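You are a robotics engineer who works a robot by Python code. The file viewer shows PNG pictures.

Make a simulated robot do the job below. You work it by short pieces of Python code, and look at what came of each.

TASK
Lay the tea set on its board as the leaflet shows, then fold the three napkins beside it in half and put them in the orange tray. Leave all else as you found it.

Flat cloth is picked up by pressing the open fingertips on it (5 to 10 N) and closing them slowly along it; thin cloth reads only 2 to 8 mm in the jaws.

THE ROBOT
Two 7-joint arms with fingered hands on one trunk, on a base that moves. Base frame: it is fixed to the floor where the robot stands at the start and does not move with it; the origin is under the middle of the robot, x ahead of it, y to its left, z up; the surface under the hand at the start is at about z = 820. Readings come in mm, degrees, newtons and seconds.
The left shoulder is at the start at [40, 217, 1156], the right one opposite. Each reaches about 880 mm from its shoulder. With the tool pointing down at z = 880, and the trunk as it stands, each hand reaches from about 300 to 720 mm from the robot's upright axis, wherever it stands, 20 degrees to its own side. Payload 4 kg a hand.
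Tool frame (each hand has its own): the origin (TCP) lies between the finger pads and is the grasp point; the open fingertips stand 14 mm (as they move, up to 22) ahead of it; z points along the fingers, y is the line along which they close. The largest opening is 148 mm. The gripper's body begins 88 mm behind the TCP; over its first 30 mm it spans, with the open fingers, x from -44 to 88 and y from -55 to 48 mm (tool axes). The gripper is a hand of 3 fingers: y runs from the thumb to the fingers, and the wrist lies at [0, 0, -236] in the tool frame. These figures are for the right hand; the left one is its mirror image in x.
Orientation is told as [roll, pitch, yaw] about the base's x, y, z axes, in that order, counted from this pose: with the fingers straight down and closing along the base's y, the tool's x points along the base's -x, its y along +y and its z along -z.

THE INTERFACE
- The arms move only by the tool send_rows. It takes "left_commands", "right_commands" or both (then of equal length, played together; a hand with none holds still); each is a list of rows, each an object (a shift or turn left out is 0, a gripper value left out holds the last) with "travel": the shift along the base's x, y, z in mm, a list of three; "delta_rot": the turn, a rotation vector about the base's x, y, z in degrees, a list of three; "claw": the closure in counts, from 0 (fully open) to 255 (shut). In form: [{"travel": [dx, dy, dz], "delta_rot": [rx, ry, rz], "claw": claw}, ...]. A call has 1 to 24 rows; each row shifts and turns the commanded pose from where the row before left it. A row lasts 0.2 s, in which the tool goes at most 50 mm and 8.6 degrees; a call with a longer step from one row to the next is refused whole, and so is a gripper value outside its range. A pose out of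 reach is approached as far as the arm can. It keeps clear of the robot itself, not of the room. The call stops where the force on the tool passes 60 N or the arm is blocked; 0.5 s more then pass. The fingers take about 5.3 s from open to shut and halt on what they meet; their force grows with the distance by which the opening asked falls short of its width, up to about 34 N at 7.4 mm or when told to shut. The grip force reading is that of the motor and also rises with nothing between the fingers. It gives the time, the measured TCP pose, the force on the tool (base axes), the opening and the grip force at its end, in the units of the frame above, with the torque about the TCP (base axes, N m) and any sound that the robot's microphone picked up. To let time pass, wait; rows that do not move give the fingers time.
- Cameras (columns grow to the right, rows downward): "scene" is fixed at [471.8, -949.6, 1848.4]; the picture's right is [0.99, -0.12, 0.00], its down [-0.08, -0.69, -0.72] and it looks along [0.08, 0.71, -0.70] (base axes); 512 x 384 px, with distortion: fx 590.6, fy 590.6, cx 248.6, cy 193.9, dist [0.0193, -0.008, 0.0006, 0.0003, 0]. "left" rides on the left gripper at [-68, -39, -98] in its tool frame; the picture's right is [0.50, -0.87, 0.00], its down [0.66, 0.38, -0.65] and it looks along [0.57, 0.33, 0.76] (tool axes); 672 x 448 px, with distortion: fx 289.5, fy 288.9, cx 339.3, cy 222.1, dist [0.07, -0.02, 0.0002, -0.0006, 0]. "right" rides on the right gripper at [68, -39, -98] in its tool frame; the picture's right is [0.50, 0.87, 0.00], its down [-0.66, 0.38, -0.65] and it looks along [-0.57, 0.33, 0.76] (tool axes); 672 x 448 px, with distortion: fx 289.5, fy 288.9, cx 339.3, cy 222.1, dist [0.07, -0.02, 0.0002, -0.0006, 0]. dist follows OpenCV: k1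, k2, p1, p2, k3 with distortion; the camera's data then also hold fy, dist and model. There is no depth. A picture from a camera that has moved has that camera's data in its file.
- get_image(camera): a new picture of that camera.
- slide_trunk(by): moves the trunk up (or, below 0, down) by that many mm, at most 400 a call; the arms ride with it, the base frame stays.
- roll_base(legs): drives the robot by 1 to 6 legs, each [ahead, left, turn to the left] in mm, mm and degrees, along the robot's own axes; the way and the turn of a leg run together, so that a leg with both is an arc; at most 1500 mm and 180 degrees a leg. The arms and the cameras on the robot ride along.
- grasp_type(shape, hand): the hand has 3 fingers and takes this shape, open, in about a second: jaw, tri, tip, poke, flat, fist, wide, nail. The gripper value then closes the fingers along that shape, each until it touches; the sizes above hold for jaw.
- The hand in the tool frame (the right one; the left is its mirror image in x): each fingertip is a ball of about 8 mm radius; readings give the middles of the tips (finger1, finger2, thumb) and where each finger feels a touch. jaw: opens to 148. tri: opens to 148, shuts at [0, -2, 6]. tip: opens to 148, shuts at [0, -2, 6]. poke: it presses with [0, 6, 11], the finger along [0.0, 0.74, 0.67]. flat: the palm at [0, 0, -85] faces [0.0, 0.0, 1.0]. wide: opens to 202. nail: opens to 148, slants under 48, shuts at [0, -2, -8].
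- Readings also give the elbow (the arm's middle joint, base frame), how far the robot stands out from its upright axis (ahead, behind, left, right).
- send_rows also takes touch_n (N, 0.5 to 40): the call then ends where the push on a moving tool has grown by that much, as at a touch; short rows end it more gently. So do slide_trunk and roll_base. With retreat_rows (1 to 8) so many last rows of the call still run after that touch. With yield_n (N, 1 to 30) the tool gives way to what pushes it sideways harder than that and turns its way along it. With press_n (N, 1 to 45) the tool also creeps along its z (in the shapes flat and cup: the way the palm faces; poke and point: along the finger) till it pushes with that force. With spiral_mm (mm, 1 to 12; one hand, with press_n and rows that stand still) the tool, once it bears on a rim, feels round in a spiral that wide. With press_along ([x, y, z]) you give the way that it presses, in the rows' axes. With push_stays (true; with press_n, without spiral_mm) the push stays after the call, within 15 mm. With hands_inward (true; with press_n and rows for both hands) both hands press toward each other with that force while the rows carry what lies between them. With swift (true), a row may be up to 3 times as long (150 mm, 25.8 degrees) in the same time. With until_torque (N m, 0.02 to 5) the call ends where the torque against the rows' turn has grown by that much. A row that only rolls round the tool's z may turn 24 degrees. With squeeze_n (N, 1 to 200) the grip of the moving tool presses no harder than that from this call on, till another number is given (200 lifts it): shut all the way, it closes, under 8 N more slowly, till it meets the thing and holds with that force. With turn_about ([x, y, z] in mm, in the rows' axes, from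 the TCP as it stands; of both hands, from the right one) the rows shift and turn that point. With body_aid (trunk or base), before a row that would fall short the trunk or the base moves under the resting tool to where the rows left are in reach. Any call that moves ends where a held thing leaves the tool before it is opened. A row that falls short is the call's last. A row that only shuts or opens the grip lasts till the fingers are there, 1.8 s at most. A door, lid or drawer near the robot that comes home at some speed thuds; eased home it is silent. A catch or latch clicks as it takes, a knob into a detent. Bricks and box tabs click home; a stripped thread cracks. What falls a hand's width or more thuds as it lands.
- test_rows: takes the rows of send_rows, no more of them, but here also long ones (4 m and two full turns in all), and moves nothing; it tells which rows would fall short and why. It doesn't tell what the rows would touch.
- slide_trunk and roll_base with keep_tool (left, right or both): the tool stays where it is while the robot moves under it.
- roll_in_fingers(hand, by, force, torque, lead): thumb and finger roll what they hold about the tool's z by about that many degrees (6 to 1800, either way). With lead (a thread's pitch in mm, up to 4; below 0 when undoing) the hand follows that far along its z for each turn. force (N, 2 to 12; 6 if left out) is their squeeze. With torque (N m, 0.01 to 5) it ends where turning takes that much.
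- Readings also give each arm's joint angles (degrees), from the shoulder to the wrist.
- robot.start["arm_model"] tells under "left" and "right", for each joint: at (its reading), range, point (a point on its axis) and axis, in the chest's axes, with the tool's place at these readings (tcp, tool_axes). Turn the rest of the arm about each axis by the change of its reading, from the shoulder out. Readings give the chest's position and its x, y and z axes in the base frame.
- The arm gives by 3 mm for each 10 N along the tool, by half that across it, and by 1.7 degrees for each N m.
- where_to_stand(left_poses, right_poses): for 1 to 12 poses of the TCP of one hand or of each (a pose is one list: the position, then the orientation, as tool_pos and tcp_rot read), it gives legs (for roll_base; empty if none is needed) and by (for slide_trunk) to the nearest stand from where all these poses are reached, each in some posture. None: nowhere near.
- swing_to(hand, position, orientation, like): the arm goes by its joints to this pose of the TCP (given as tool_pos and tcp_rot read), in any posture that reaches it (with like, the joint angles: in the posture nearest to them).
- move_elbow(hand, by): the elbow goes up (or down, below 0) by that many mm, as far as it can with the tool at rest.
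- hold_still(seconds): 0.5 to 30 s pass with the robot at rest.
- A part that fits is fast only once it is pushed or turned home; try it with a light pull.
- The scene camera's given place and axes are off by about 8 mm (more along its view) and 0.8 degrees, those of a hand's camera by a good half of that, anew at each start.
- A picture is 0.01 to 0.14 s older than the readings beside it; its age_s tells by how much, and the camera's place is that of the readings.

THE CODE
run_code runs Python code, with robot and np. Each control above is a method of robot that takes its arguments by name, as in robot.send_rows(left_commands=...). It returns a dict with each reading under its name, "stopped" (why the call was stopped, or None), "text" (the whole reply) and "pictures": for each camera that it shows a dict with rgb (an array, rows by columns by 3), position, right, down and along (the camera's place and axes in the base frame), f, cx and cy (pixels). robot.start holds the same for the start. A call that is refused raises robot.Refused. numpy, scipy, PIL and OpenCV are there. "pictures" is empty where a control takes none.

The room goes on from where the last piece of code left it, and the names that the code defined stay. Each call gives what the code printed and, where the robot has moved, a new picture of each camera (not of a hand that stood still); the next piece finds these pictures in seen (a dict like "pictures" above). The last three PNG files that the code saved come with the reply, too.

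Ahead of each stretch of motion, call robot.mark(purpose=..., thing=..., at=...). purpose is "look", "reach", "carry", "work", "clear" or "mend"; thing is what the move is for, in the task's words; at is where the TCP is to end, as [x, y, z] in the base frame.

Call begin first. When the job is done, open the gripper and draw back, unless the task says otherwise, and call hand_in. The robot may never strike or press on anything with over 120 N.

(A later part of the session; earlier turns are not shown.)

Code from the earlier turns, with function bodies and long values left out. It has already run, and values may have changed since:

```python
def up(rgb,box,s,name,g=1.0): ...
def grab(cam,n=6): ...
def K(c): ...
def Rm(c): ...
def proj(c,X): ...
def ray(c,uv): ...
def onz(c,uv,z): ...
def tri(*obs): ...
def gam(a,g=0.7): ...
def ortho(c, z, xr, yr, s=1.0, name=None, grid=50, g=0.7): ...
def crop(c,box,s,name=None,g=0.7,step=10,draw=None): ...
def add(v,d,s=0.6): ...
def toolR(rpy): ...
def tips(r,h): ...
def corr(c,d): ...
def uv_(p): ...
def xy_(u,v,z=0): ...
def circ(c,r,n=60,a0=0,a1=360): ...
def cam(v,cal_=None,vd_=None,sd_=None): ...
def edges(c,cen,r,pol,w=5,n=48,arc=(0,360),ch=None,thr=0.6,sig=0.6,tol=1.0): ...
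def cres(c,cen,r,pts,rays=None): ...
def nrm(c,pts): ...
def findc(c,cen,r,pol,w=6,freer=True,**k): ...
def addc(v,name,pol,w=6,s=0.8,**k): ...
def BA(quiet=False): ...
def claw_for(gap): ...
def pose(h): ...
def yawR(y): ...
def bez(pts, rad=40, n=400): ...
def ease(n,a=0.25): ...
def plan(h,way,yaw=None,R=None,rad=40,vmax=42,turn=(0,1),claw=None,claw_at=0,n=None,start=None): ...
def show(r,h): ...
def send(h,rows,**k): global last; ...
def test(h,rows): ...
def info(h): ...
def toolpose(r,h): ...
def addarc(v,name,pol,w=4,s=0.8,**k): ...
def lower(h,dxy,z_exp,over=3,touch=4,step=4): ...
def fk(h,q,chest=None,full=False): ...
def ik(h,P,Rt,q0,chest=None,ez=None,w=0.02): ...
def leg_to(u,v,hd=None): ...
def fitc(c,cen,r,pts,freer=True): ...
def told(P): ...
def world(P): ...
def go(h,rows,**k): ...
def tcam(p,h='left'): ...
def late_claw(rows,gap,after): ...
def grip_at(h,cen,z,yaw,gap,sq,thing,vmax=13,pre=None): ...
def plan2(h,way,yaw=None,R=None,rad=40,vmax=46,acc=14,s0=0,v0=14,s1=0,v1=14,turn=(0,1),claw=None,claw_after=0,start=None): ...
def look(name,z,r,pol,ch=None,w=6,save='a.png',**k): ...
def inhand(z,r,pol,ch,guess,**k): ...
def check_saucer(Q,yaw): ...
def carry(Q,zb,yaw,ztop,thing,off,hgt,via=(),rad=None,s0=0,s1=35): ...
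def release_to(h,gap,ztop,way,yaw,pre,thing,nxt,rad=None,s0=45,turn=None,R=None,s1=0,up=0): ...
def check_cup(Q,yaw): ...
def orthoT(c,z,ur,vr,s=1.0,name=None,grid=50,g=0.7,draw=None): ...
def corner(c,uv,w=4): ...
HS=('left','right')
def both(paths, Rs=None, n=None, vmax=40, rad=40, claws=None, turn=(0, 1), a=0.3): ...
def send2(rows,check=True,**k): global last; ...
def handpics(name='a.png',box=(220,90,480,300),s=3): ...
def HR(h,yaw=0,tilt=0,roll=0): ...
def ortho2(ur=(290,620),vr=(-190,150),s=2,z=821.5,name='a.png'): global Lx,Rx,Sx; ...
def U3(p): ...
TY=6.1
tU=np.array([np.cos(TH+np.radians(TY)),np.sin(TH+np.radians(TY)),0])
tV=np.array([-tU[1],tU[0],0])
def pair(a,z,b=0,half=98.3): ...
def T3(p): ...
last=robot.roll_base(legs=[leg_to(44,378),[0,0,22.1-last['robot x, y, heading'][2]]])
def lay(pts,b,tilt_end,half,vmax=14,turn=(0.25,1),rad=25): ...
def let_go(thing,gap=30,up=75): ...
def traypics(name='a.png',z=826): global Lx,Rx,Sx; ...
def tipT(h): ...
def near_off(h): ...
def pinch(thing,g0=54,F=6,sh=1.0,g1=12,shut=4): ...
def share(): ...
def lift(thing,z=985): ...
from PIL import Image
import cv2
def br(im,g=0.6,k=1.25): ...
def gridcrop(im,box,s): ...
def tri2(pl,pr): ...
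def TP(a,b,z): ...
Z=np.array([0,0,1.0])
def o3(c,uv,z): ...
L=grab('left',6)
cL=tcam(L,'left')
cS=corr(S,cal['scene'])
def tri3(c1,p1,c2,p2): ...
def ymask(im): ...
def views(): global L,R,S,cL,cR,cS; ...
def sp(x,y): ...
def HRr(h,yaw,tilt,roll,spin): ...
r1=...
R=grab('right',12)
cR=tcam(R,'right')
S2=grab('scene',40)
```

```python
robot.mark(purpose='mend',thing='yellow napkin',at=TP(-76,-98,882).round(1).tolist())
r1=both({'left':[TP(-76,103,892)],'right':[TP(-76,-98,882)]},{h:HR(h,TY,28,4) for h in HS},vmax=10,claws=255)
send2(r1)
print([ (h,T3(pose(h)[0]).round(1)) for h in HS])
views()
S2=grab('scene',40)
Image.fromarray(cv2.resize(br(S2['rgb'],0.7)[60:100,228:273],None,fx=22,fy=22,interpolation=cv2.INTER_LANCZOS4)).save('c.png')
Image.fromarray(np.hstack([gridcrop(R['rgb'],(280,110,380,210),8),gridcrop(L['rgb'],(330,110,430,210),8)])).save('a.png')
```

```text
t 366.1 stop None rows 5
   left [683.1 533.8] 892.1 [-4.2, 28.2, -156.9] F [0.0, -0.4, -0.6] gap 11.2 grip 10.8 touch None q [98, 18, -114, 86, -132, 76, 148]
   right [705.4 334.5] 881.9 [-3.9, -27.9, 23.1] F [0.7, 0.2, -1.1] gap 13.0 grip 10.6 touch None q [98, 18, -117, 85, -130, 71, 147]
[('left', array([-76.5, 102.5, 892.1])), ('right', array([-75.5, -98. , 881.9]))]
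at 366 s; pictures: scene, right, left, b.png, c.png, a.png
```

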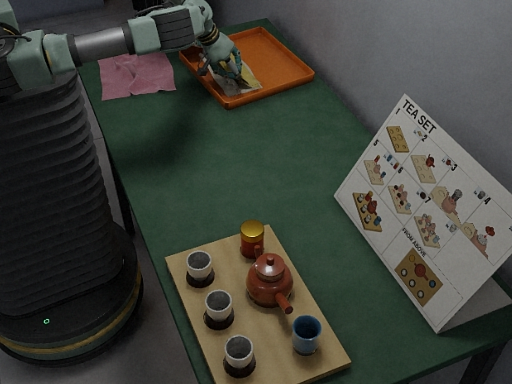

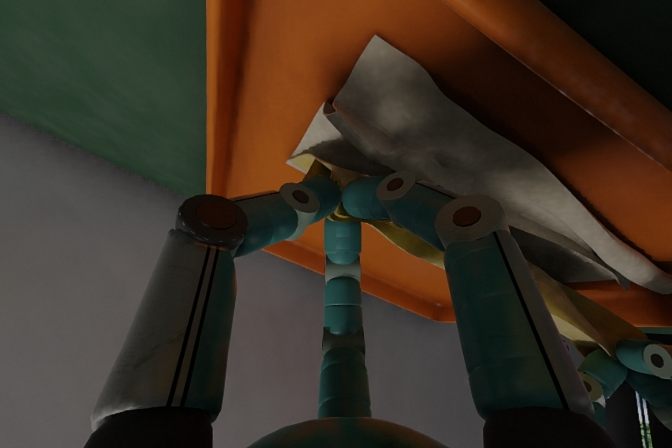

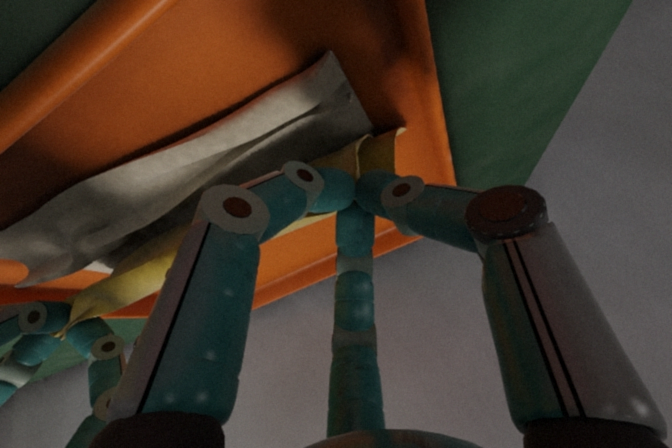

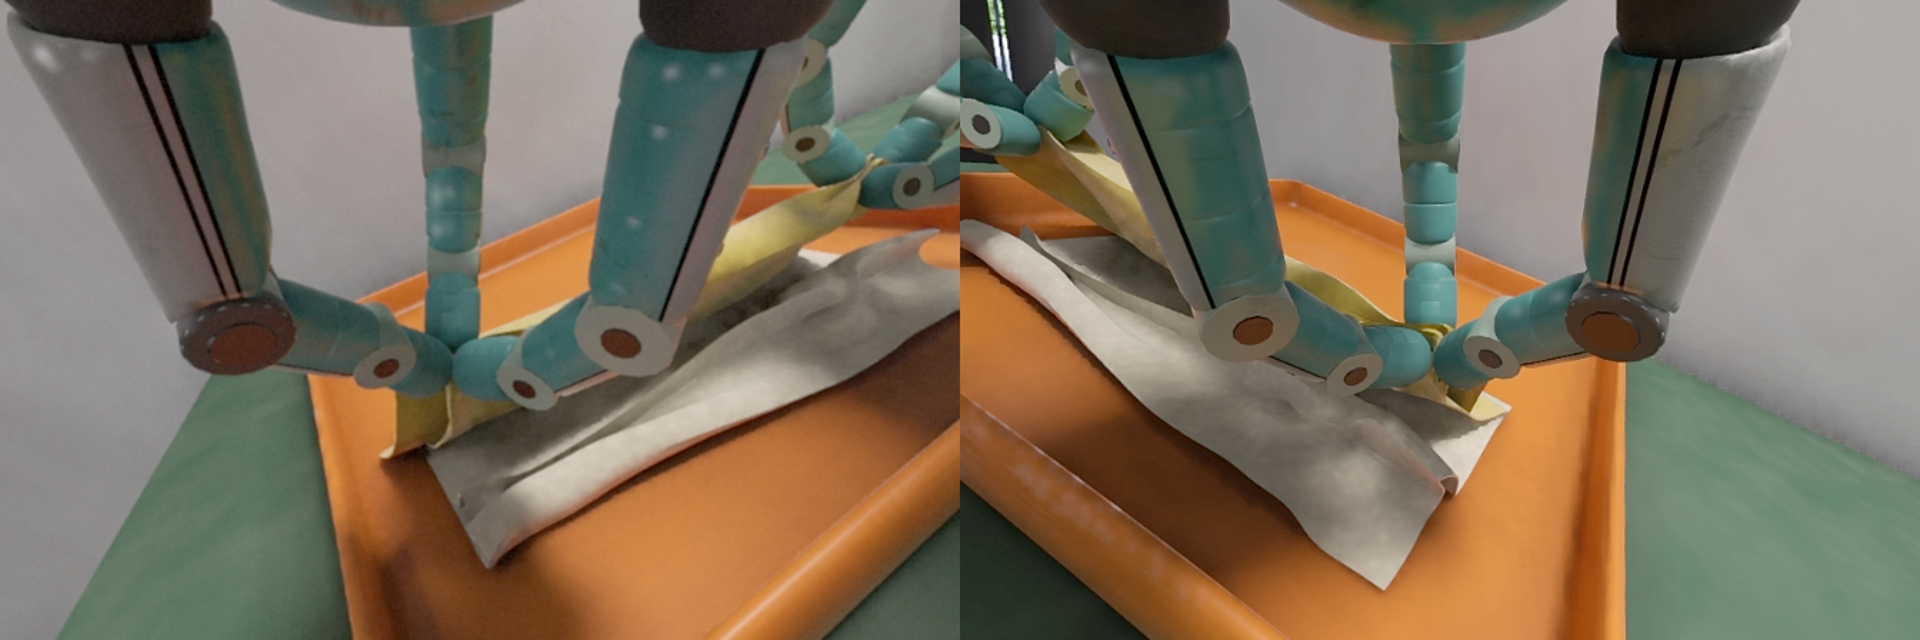

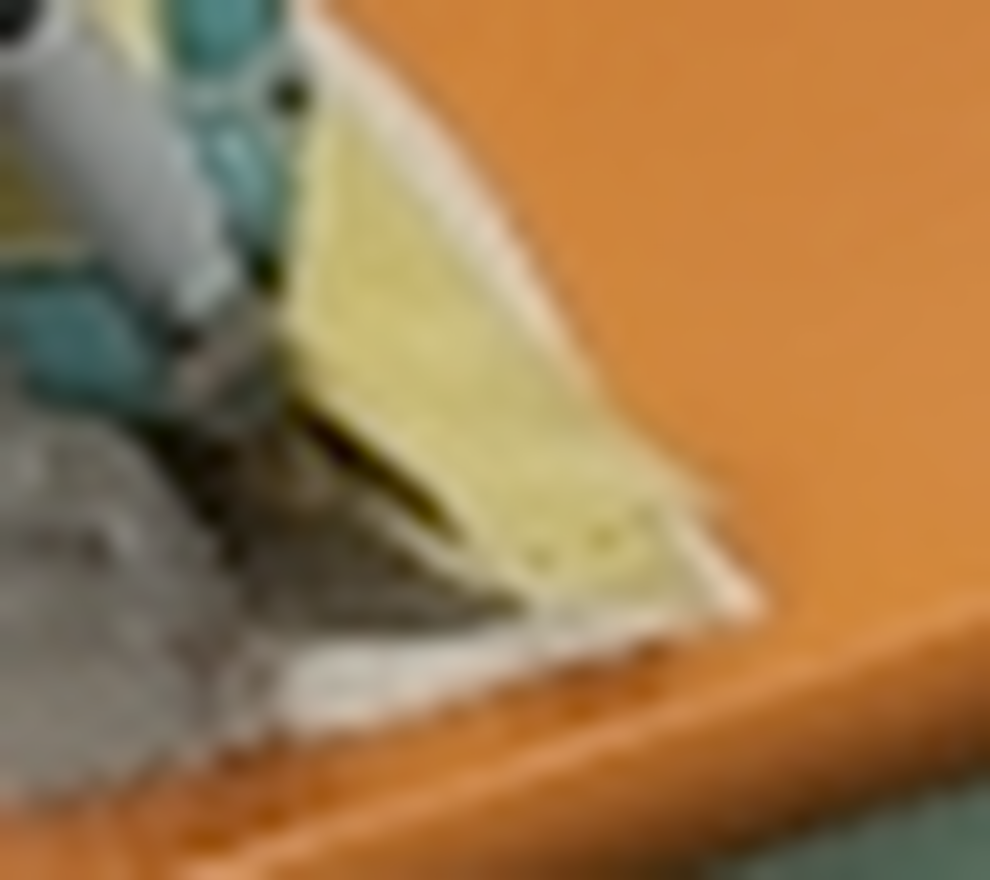

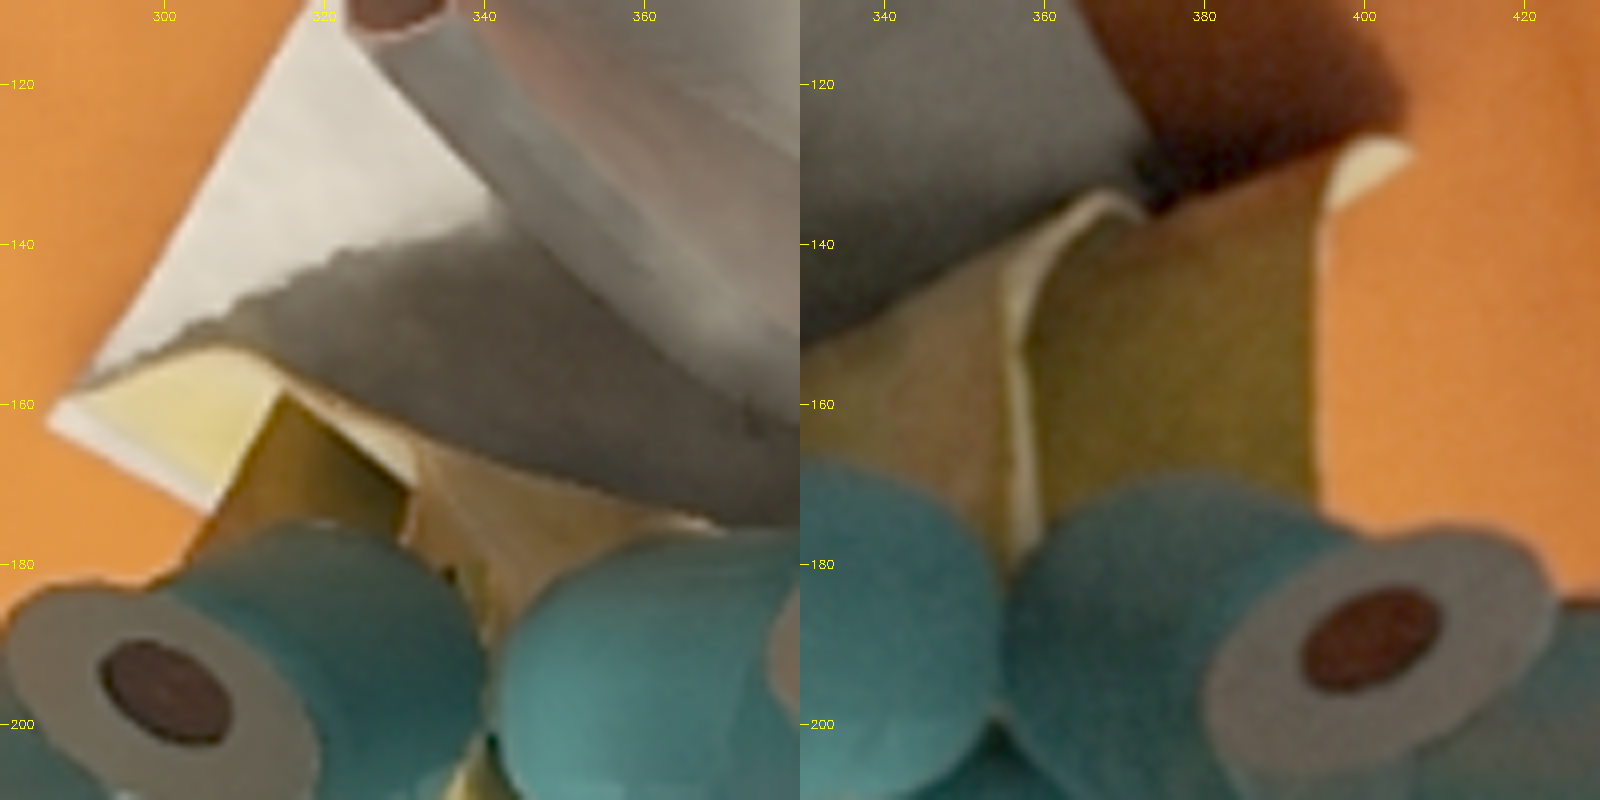

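```python
print(o3(cL,(406,129),826),o3(cR,(289,158),830))
robot.mark(purpose='mend',thing='yellow napkin',at=TP(-92,-98,857).round(1).tolist())
r1=both({'left':[TP(-93,103,875),TP(-98,103,855)],'right':[TP(-87,-98,871),TP(-92,-98,857)]},{h:HR(h,TY,22,4) for h in HS},vmax=10,rad=12,claws=255)
send2(r1)
let_go('yellow napkin',gap=28,up=75)
views()
traypics(z=831)
```

```text
[-15.2 139.3 826. ] [ -14.1 -125.5  830. ]
t 367.9 stop None rows 6
   left [661.5 531.7] 855.5 [-4.0, 21.9, -156.8] F [0.1, -0.3, 0.0] gap 11.2 grip 11.8 touch None q [95, 18, -114, 84, -128, 76, 145]
   right [688.5 332.5] 857.2 [-4.2, -22.1, 23.2] F [0.1, 0.4, 0.1] gap 13.0 grip 11.0 touch None q [96, 17, -116, 83, -125, 72, 142]
t 369.0 stop None rows 1
   left [661.6 531.8] 855.4 [-4.1, 21.9, -156.9] F [-0.2, 0.0, 0.0] gap 27.0 grip 0.1 touch None q [95, 18, -114, 84, -128, 76, 145]
   right [688.6 332.3] 857.0 [-4.2, -22.1, 23.3] F [0.0, 0.4, 0.0] gap 28.2 grip 0.1 touch None q [96, 17, -116, 83, -125, 72, 142]
t 371.0 stop None rows 7
   left [646.6 529.9] 930.1 [-4.1, 21.9, -156.8] F [0.0, -0.1, -0.8] gap 27.3 grip 0.0 touch None q [104, 19, -113, 90, -123, 82, 143]
   right [673.8 330.9] 932.0 [-4.2, -22.1, 23.2] F [0.2, 0.3, -0.9] gap 28.5 grip 0.0 touch None q [106, 19, -116, 89, -120, 77, 141]
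at 371 s; pictures: scene, right, left, b.png, c.png, a.png
```

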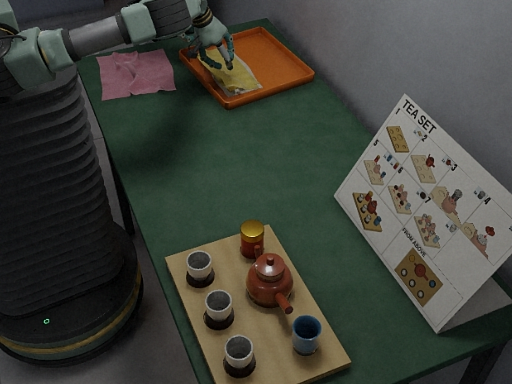

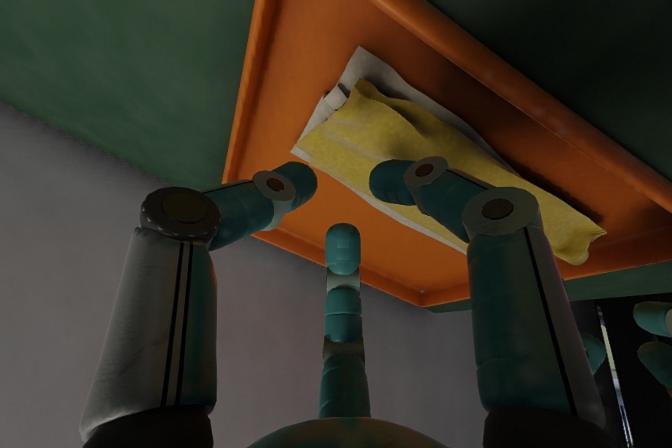

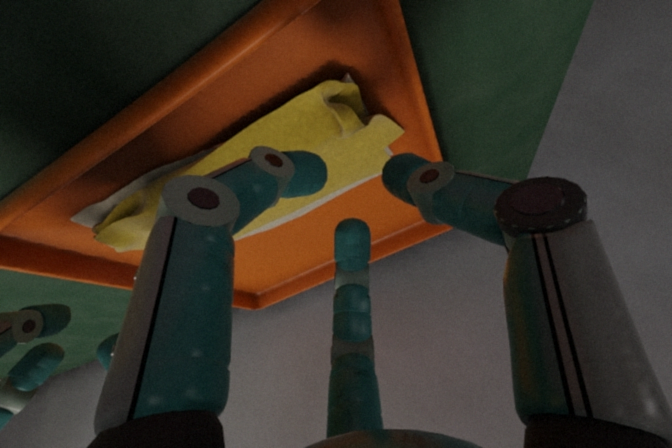

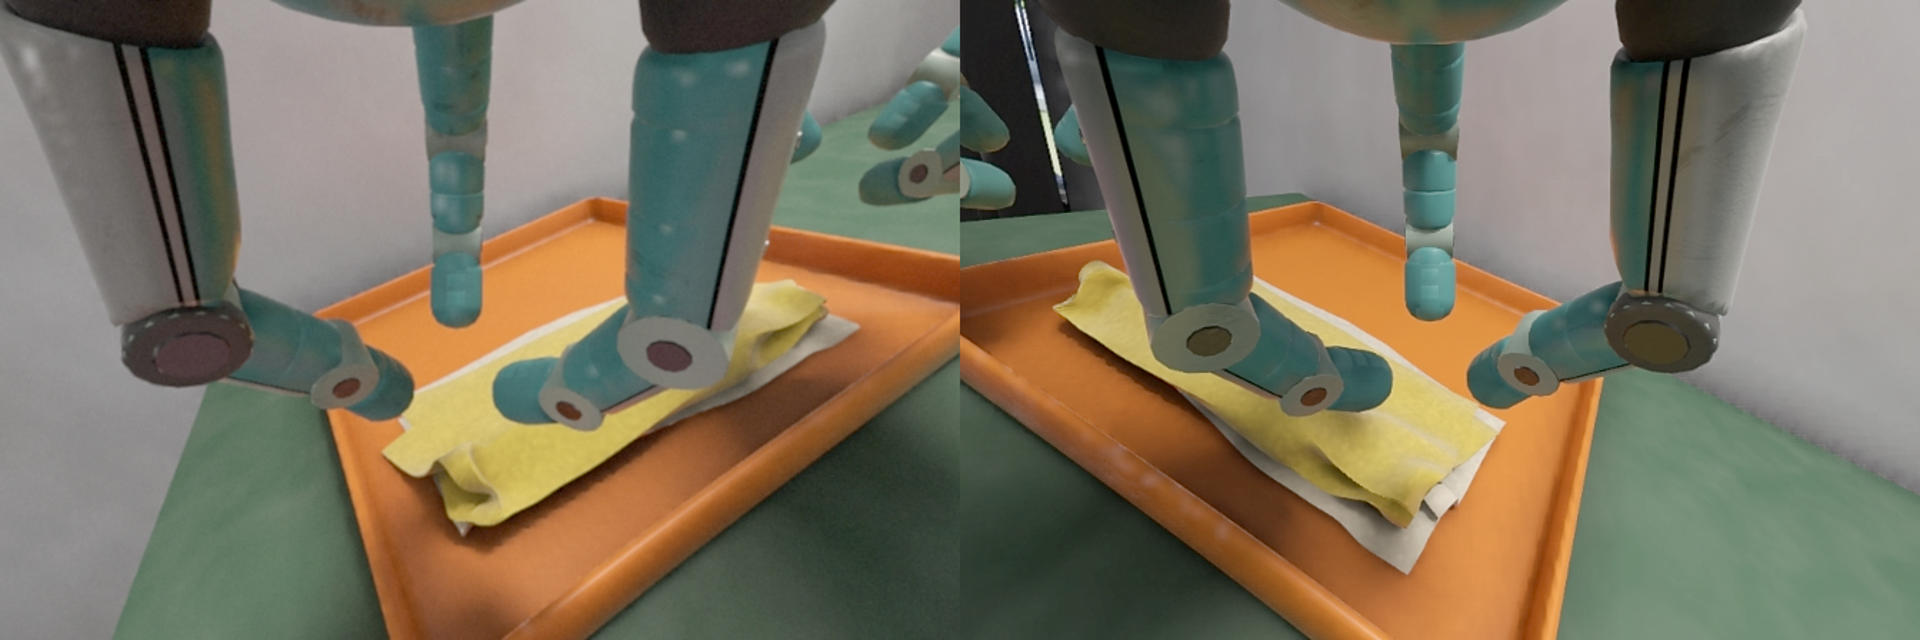

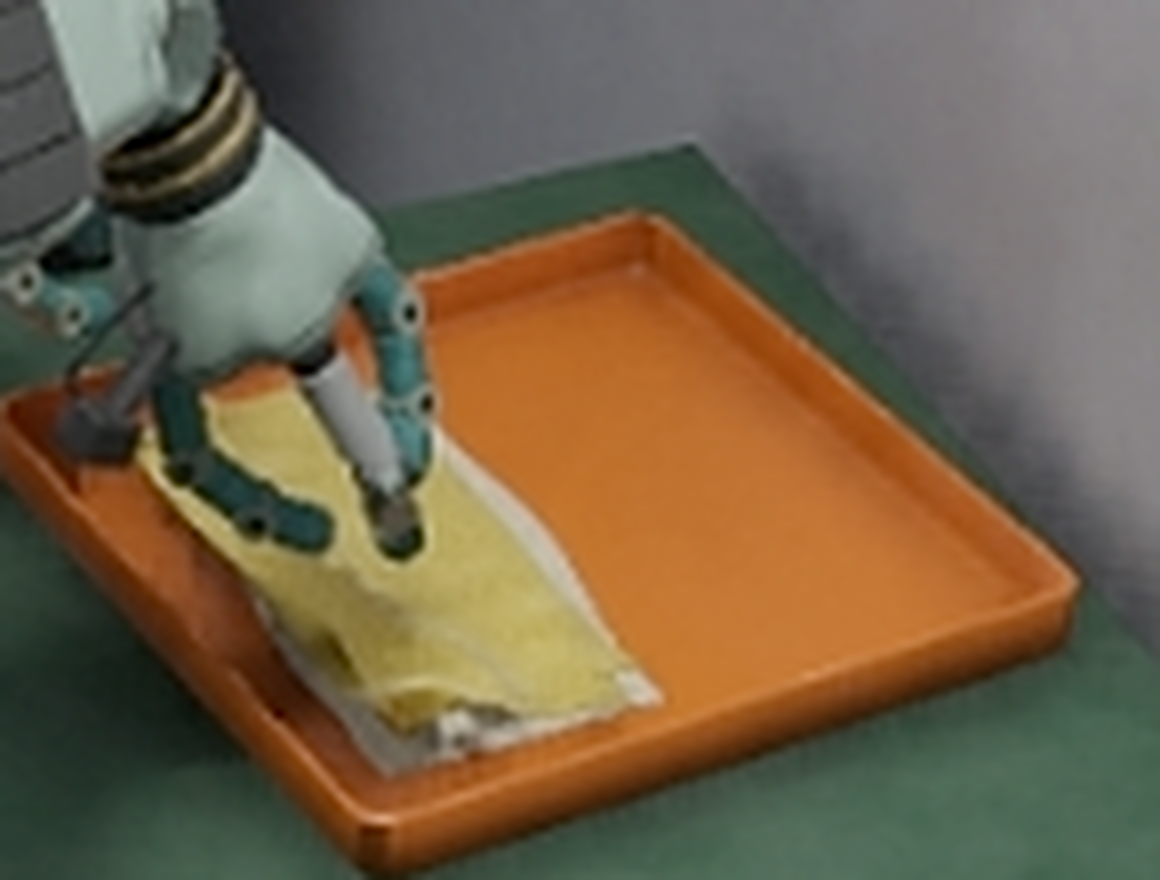

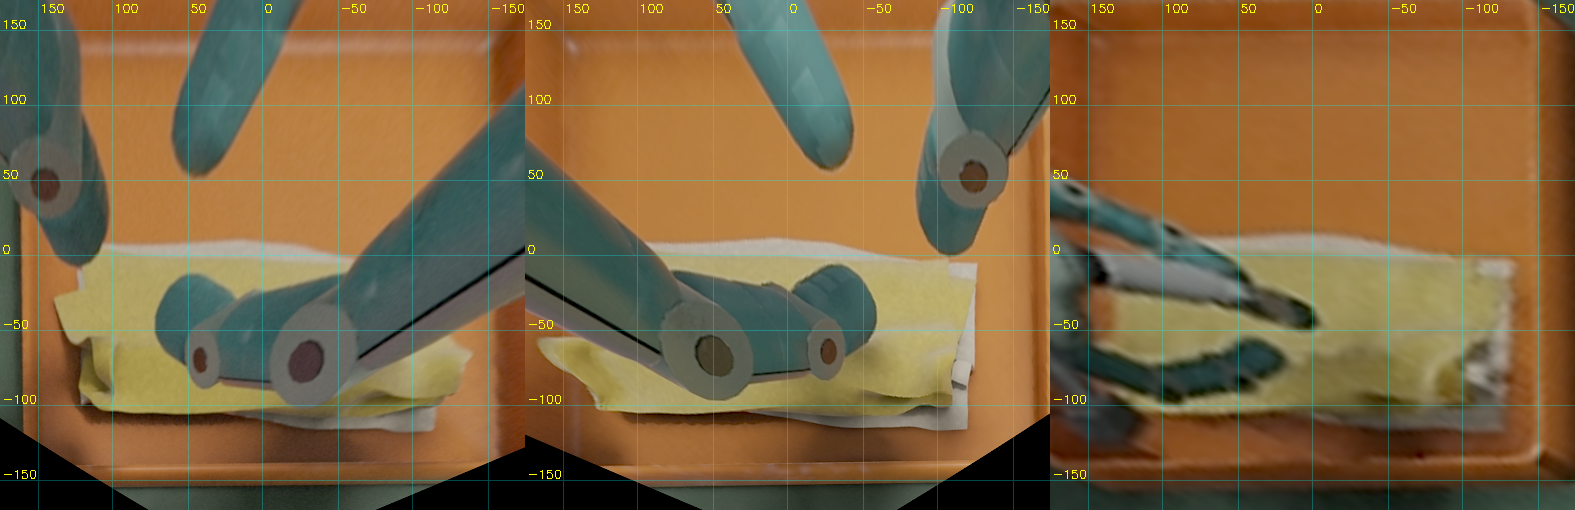

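```python
L=grab('left',12); R=grab('right',12); cL=tcam(L,'left'); cR=tcam(R,'right')
Image.fromarray(np.hstack([gridcrop(L['rgb'],(300,65,430,195),7),gridcrop(R['rgb'],(275,65,405,195),7)])).save('a.png')
Image.fromarray(gridcrop(R['rgb'],(530,185,630,285),8)).save('b.png')
```

```text
at 371 s; pictures: a.png, b.png
```

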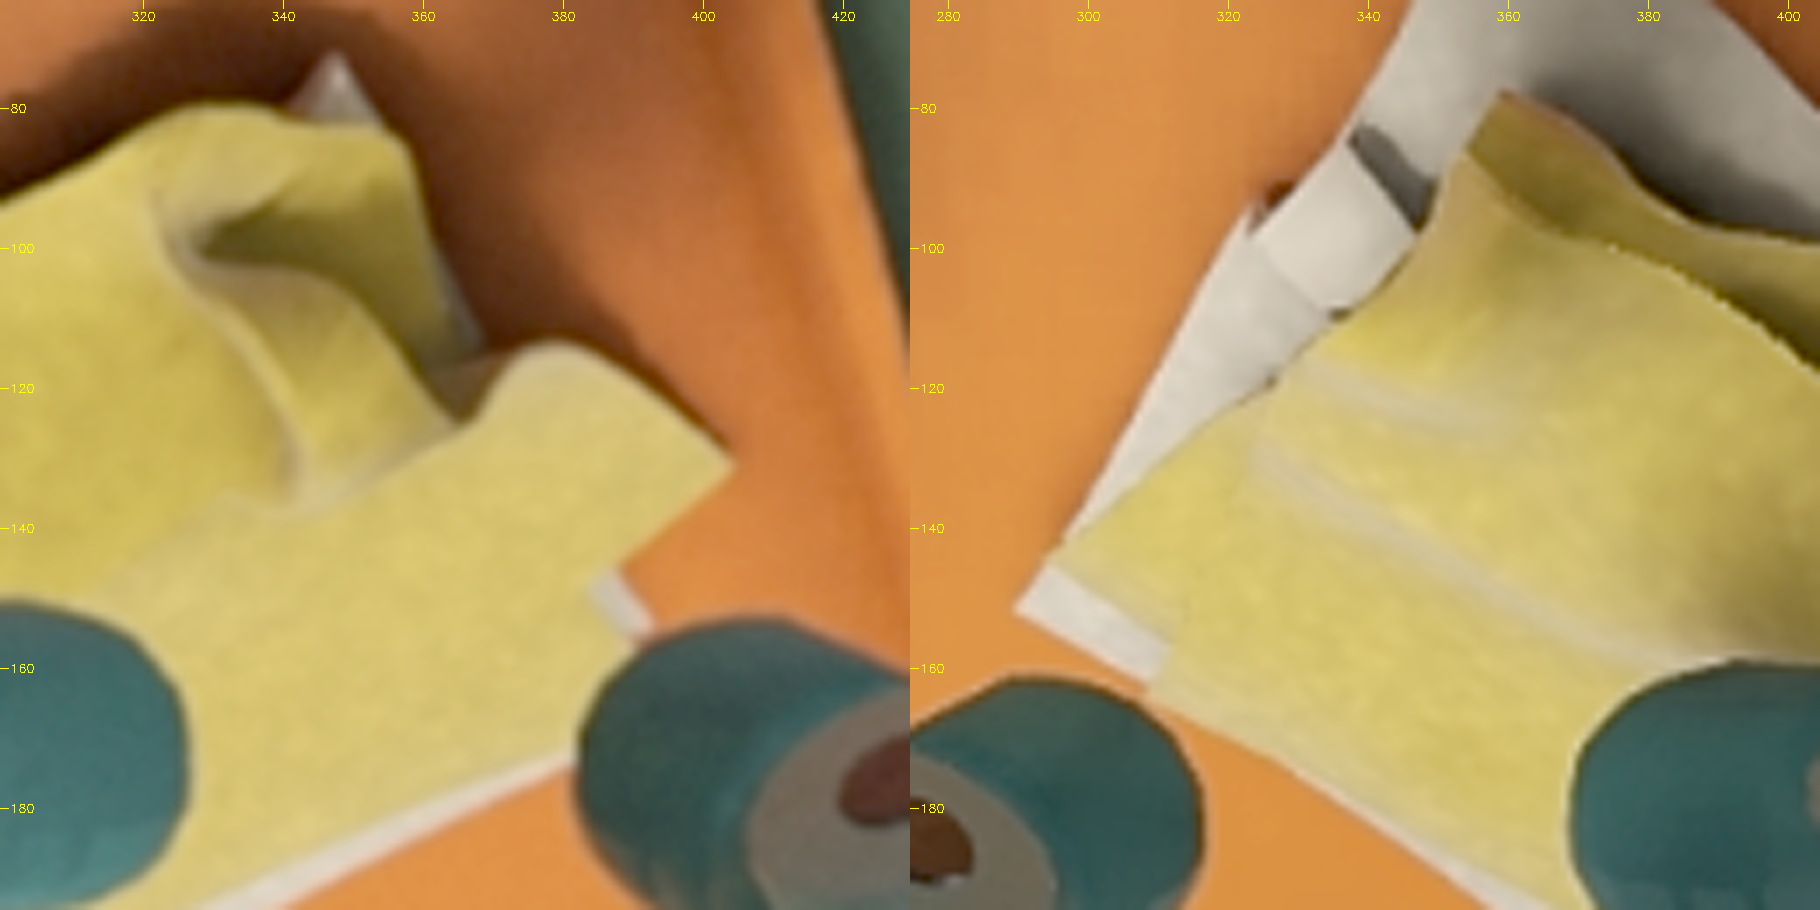

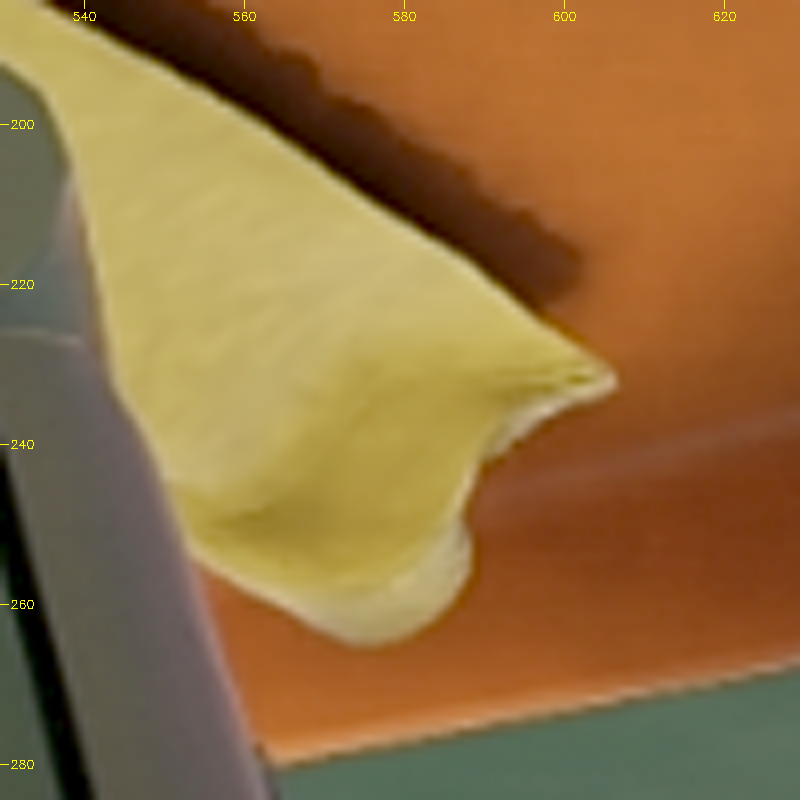

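```python
print('L top corner',o3(cL,(404.5,130.5),826),o3(cL,(404.5,130.5),829),' bottom side pts',o3(cL,(383,149),830),o3(cL,(390,157),830),' bottom edge',o3(cL,(380,173),830),o3(cL,(330,193),830))
print('R top',o3(cR,(308,163),831),'R bottom',o3(cR,(294,145),830))
print('arch',tri3(cL,(340,125),cR,(578,265)),'fold end',tri3(cL,(338,81),cR,(607,232)))
print('knee',o3(cL,(378,114),826))
```

```text
L top corner [-23.6 140.  826. ] [-27.  139.8 829. ]  bottom side pts [-20.6 118.4 830. ] [ -6.8 120.4 830. ]  bottom edge [  7.4 105.8 830. ] [  0.   55.3 830. ]
R top [  -3.7 -107.4  831. ] R bottom [ -14.7 -125.3  830. ]
arch (array([-92.1, 105. , 864.3]), 6.6) fold end (array([-106.4,  114.5,  840. ]), 3.6)
knee [-53.4 126.8 826. ]
at 371 s; pictures: none, as the robot has not moved
```

```python
robot.mark(purpose='mend',thing='yellow napkin',at=pose('left')[0].round(1).tolist())
r=robot.grasp_type(shape='poke',hand='left')
last.update({k:v for k,v in r.items() if k not in ('pictures',)})
print(r['left_fingertips'],r['left_finger_gap'],r['left_tool_pos'],r['left_tcp_rot'])
print(tipT('left'))
```

```text
[[-15.9, 9.1, -30.0], [14.4, 8.9, -30.5], [0.0, 3.3, 4.8]] 0.0 [462.7, 696.3, 930.4] [-4.1, 21.9, -156.9]
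[[-138.7, 91.2, 951.6], [-110.8, 91.3, 963.4], [-111.2, 99.4, 925.7]]
at 373 s; pictures: scene, left
```

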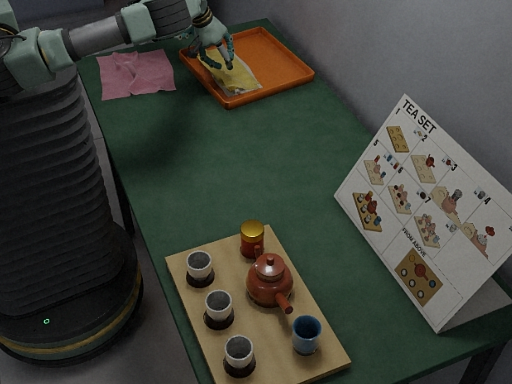

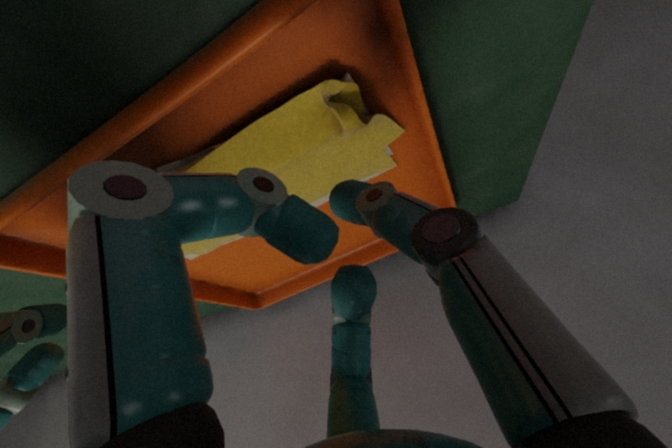

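```python
Rp=HRr('left',TY,16,2,42)
def tv(Rq,p): return Rq.apply([-p[0],p[1],-p[2]])
off=tv(Rp,[0,3.3,4.8])
tip0=TP(-36,131,841)
for nm,p in (('near knuckle',[-52,30,-36]),('far knuckle',[52,30,-36]),('thumb k1',[0,-18,-15]),('cam',[-68,-39,-98])):
    print(nm,T3(tip0-off+tv(Rp,p)-Z*8.5).round())
robot.mark(purpose='mend',thing='yellow napkin',at=(tip0-off).round(1).tolist())
rows=both({'left':[tip0-off+Z*45,tip0-off],'right':[pose('right')[0]]},{'left':Rp,'right':pose('right')[1]},n=11,rad=40,turn=(0,0.8))
rl=[{k:v for k,v in r_.items() if k!='claw'} for r_ in rows['left']]
print(robot.test_rows(left_commands=rl+[dict(travel=(-Z*9).tolist()),dict(travel=(tU*28-tV*5).tolist())])['text'][:300])
print(rl[:2])
```

```text
near knuckle [-102.  144.  857.]
far knuckle [-27.  75. 876.]
thumb k1 [-28. 146. 856.]
cam [-86. 204. 928.]
every row is in reach
left fingertips at the last pose, as now bent (base frame): [[525.0, 755.0, 861.0], [554.0, 745.0, 868.0], [550.0, 760.0, 832.0]]
[{'travel': [2.267, 2.252, -1.492], 'delta_rot': [0.263, 0.404, -1.374]}, {'travel': [6.296, 6.255, -4.144], 'delta_rot': [0.729, 1.122, -3.817]}]
at 373 s; pictures: scene
```

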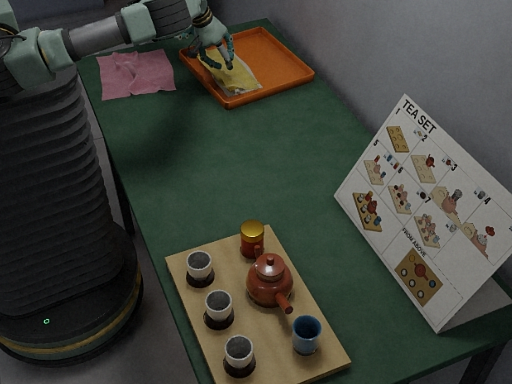

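```python
def sendL(rows,**k):
    r=robot.send_rows(left_commands=rows,**k)
    last.update({k_:v for k_,v in r.items() if k_!='pictures'})
    print('t',r['time_s'],'stop',r['stopped'],'F',r['left_ft_force'],'touch',r['left_touch'],'tips',tipT('left'))
sendL(rl)
L=grab('left',8); cL=tcam(L,'left')
Image.fromarray(gridcrop(L['rgb'],(250,90,470,280),5)).save('a.png')
```

```text
Traceback (most recent call last):
  File "code137", line 5, in <module>
    sendL(rl)
    ~~~~~^^^^
  File "code137", line 4, in sendL
    print('t',r['time_s'],'stop',r['stopped'],'F',r['left_ft_force'],'touch',r['left_touch'],'tips',tipT('left'))
                                                                             ~^^^^^^^^^^^^^^
KeyError: 'left_touch'
at 375 s; pictures: scene, left
```

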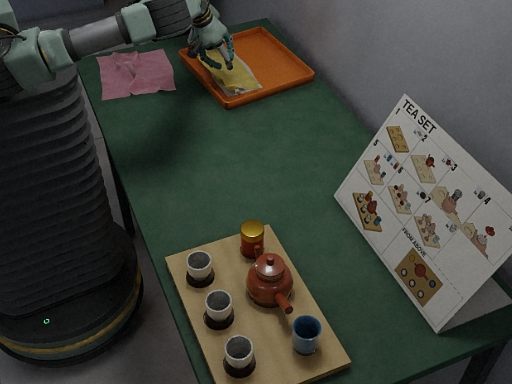

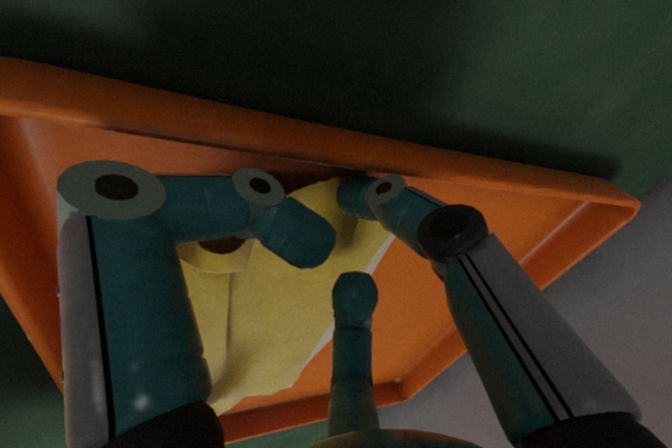

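```python
def sendL(rows,**k):
    r=robot.send_rows(left_commands=rows,**k)
    last.update({k_:v for k_,v in r.items() if k_!='pictures'})
    print('t',r['time_s'],'stop',r['stopped'],'F',r['left_ft_force'],'touch',r.get('left_touch'),'tips',tipT('left'))
print(last['time_s'],last['left_tool_pos'],last['left_ft_force'],tipT('left'))
L=grab('left',8); cL=tcam(L,'left')
Image.fromarray(gridcrop(L['rgb'],(170,130,430,300),6)).save('a.png')
```

```text
375.5 [522.5, 755.9, 846.0] [0.6, -0.4, -0.1] [[-59.7, 136.6, 871.7], [-37.0, 114.8, 877.5], [-33.6, 134.0, 840.7]]
at 375 s; pictures: a.png
```

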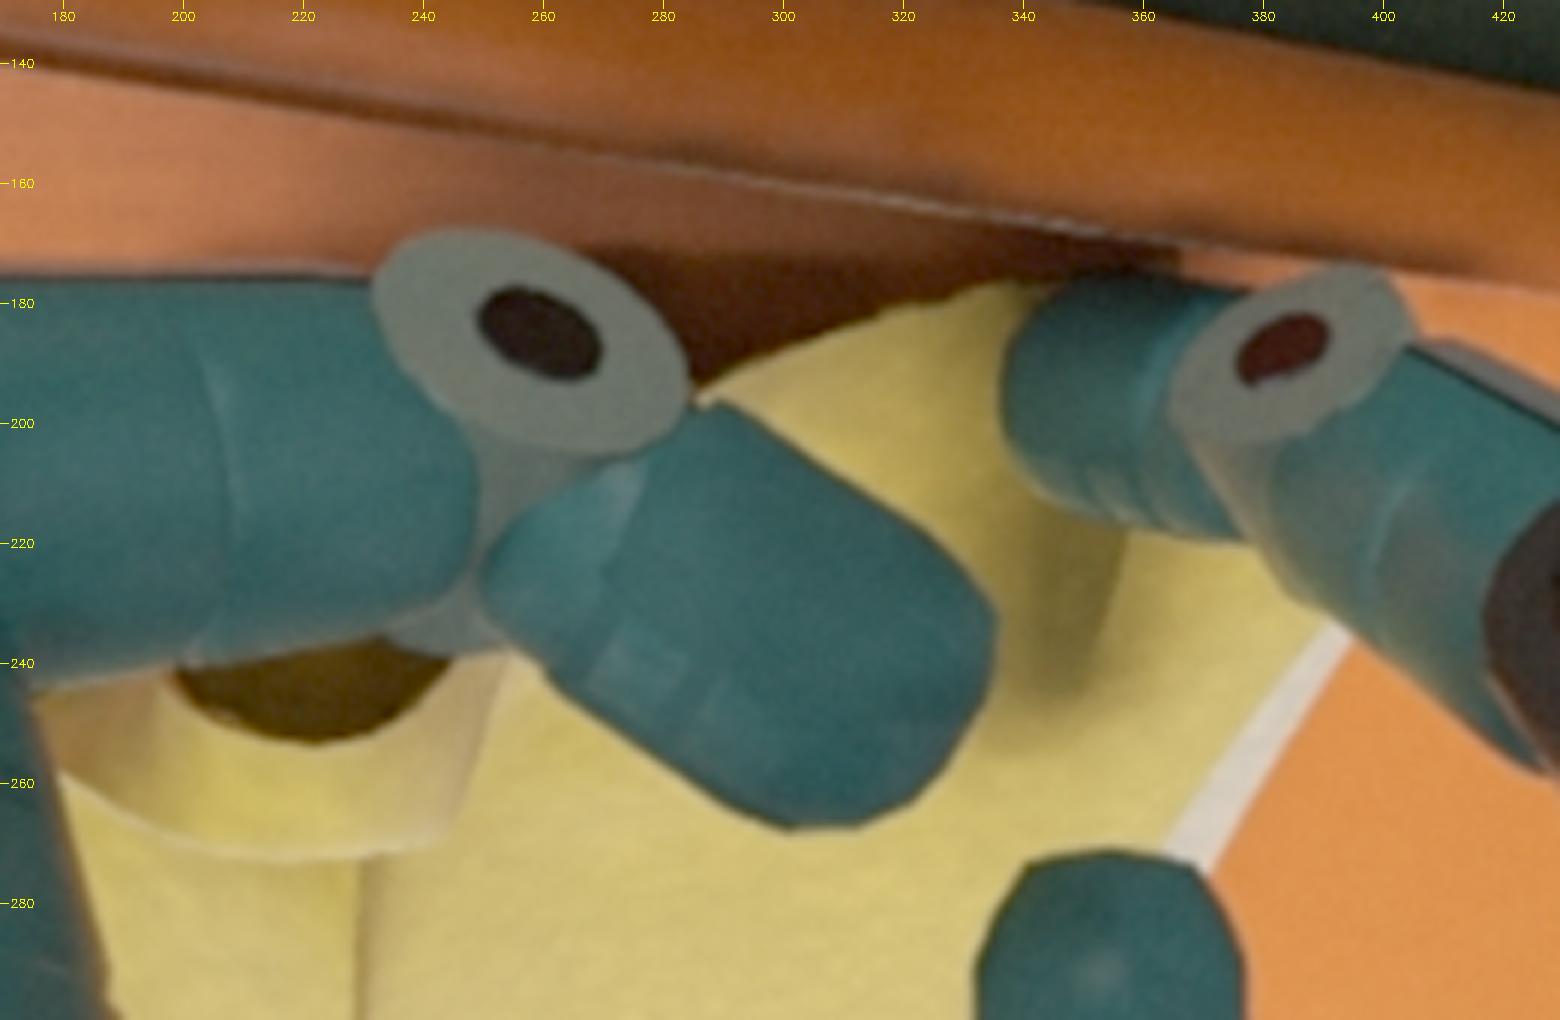

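```python
robot.mark(purpose='mend',thing='yellow napkin',at=TP(-10,126,838).round(1).tolist())
sendL([dict(travel=(-tU*1.3-tV*2-Z*2).tolist())]*2+[dict(travel=(-Z*1.0).tolist())]*7,touch_n=3)
```

```text
t 377.6 stop stopped in row 8 (left hand): the force on the tool changed by as much as was asked; the commanded pose now lies on the row's line, as far along as the tool got F [0.2, 0.0, 1.1] touch [None, None, [-4.2, 1.0, 14.4]] tips [[-62.8, 132.5, 866.3], [-40.1, 110.6, 872.1], [-36.6, 129.8, 835.3]]
at 378 s; pictures: scene, left
```

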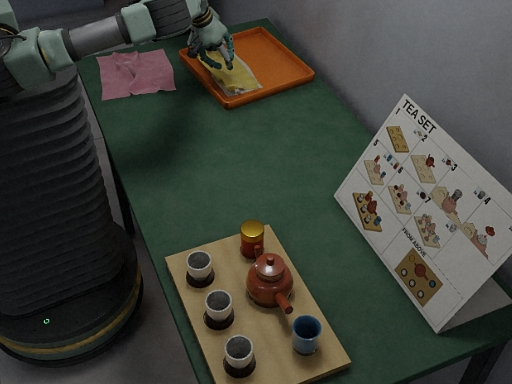

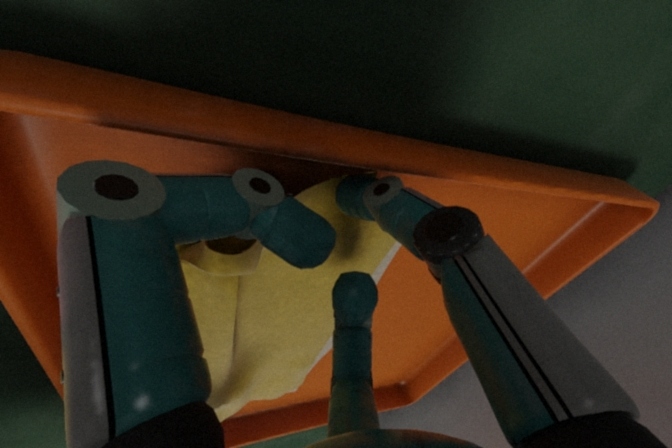

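```python
sendL([dict(travel=(-Z*0.7).tolist())]+[dict(travel=(tU*a_-tV*0.11*a_).tolist()) for a_ in (2,4,5,5,5,4,2)])
L=grab('left',8); cL=tcam(L,'left')
Image.fromarray(gridcrop(L['rgb'],(130,130,430,330),5)).save('a.png')
S2=grab('scene',16)
Image.fromarray(cv2.resize(br(S2['rgb'],0.8)[20:110,175:295],None,fx=9,fy=9,interpolation=cv2.INTER_LANCZOS4)).save('c.png')
```

```text
t 379.7 stop None F [-1.1, -0.6, 1.5] touch [None, None, [-4.7, 1.4, 15.2]] tips [[-35.0, 129.5, 865.9], [-12.3, 107.7, 871.7], [-8.9, 126.9, 834.9]]
at 380 s; pictures: scene, left, a.png, c.png
```

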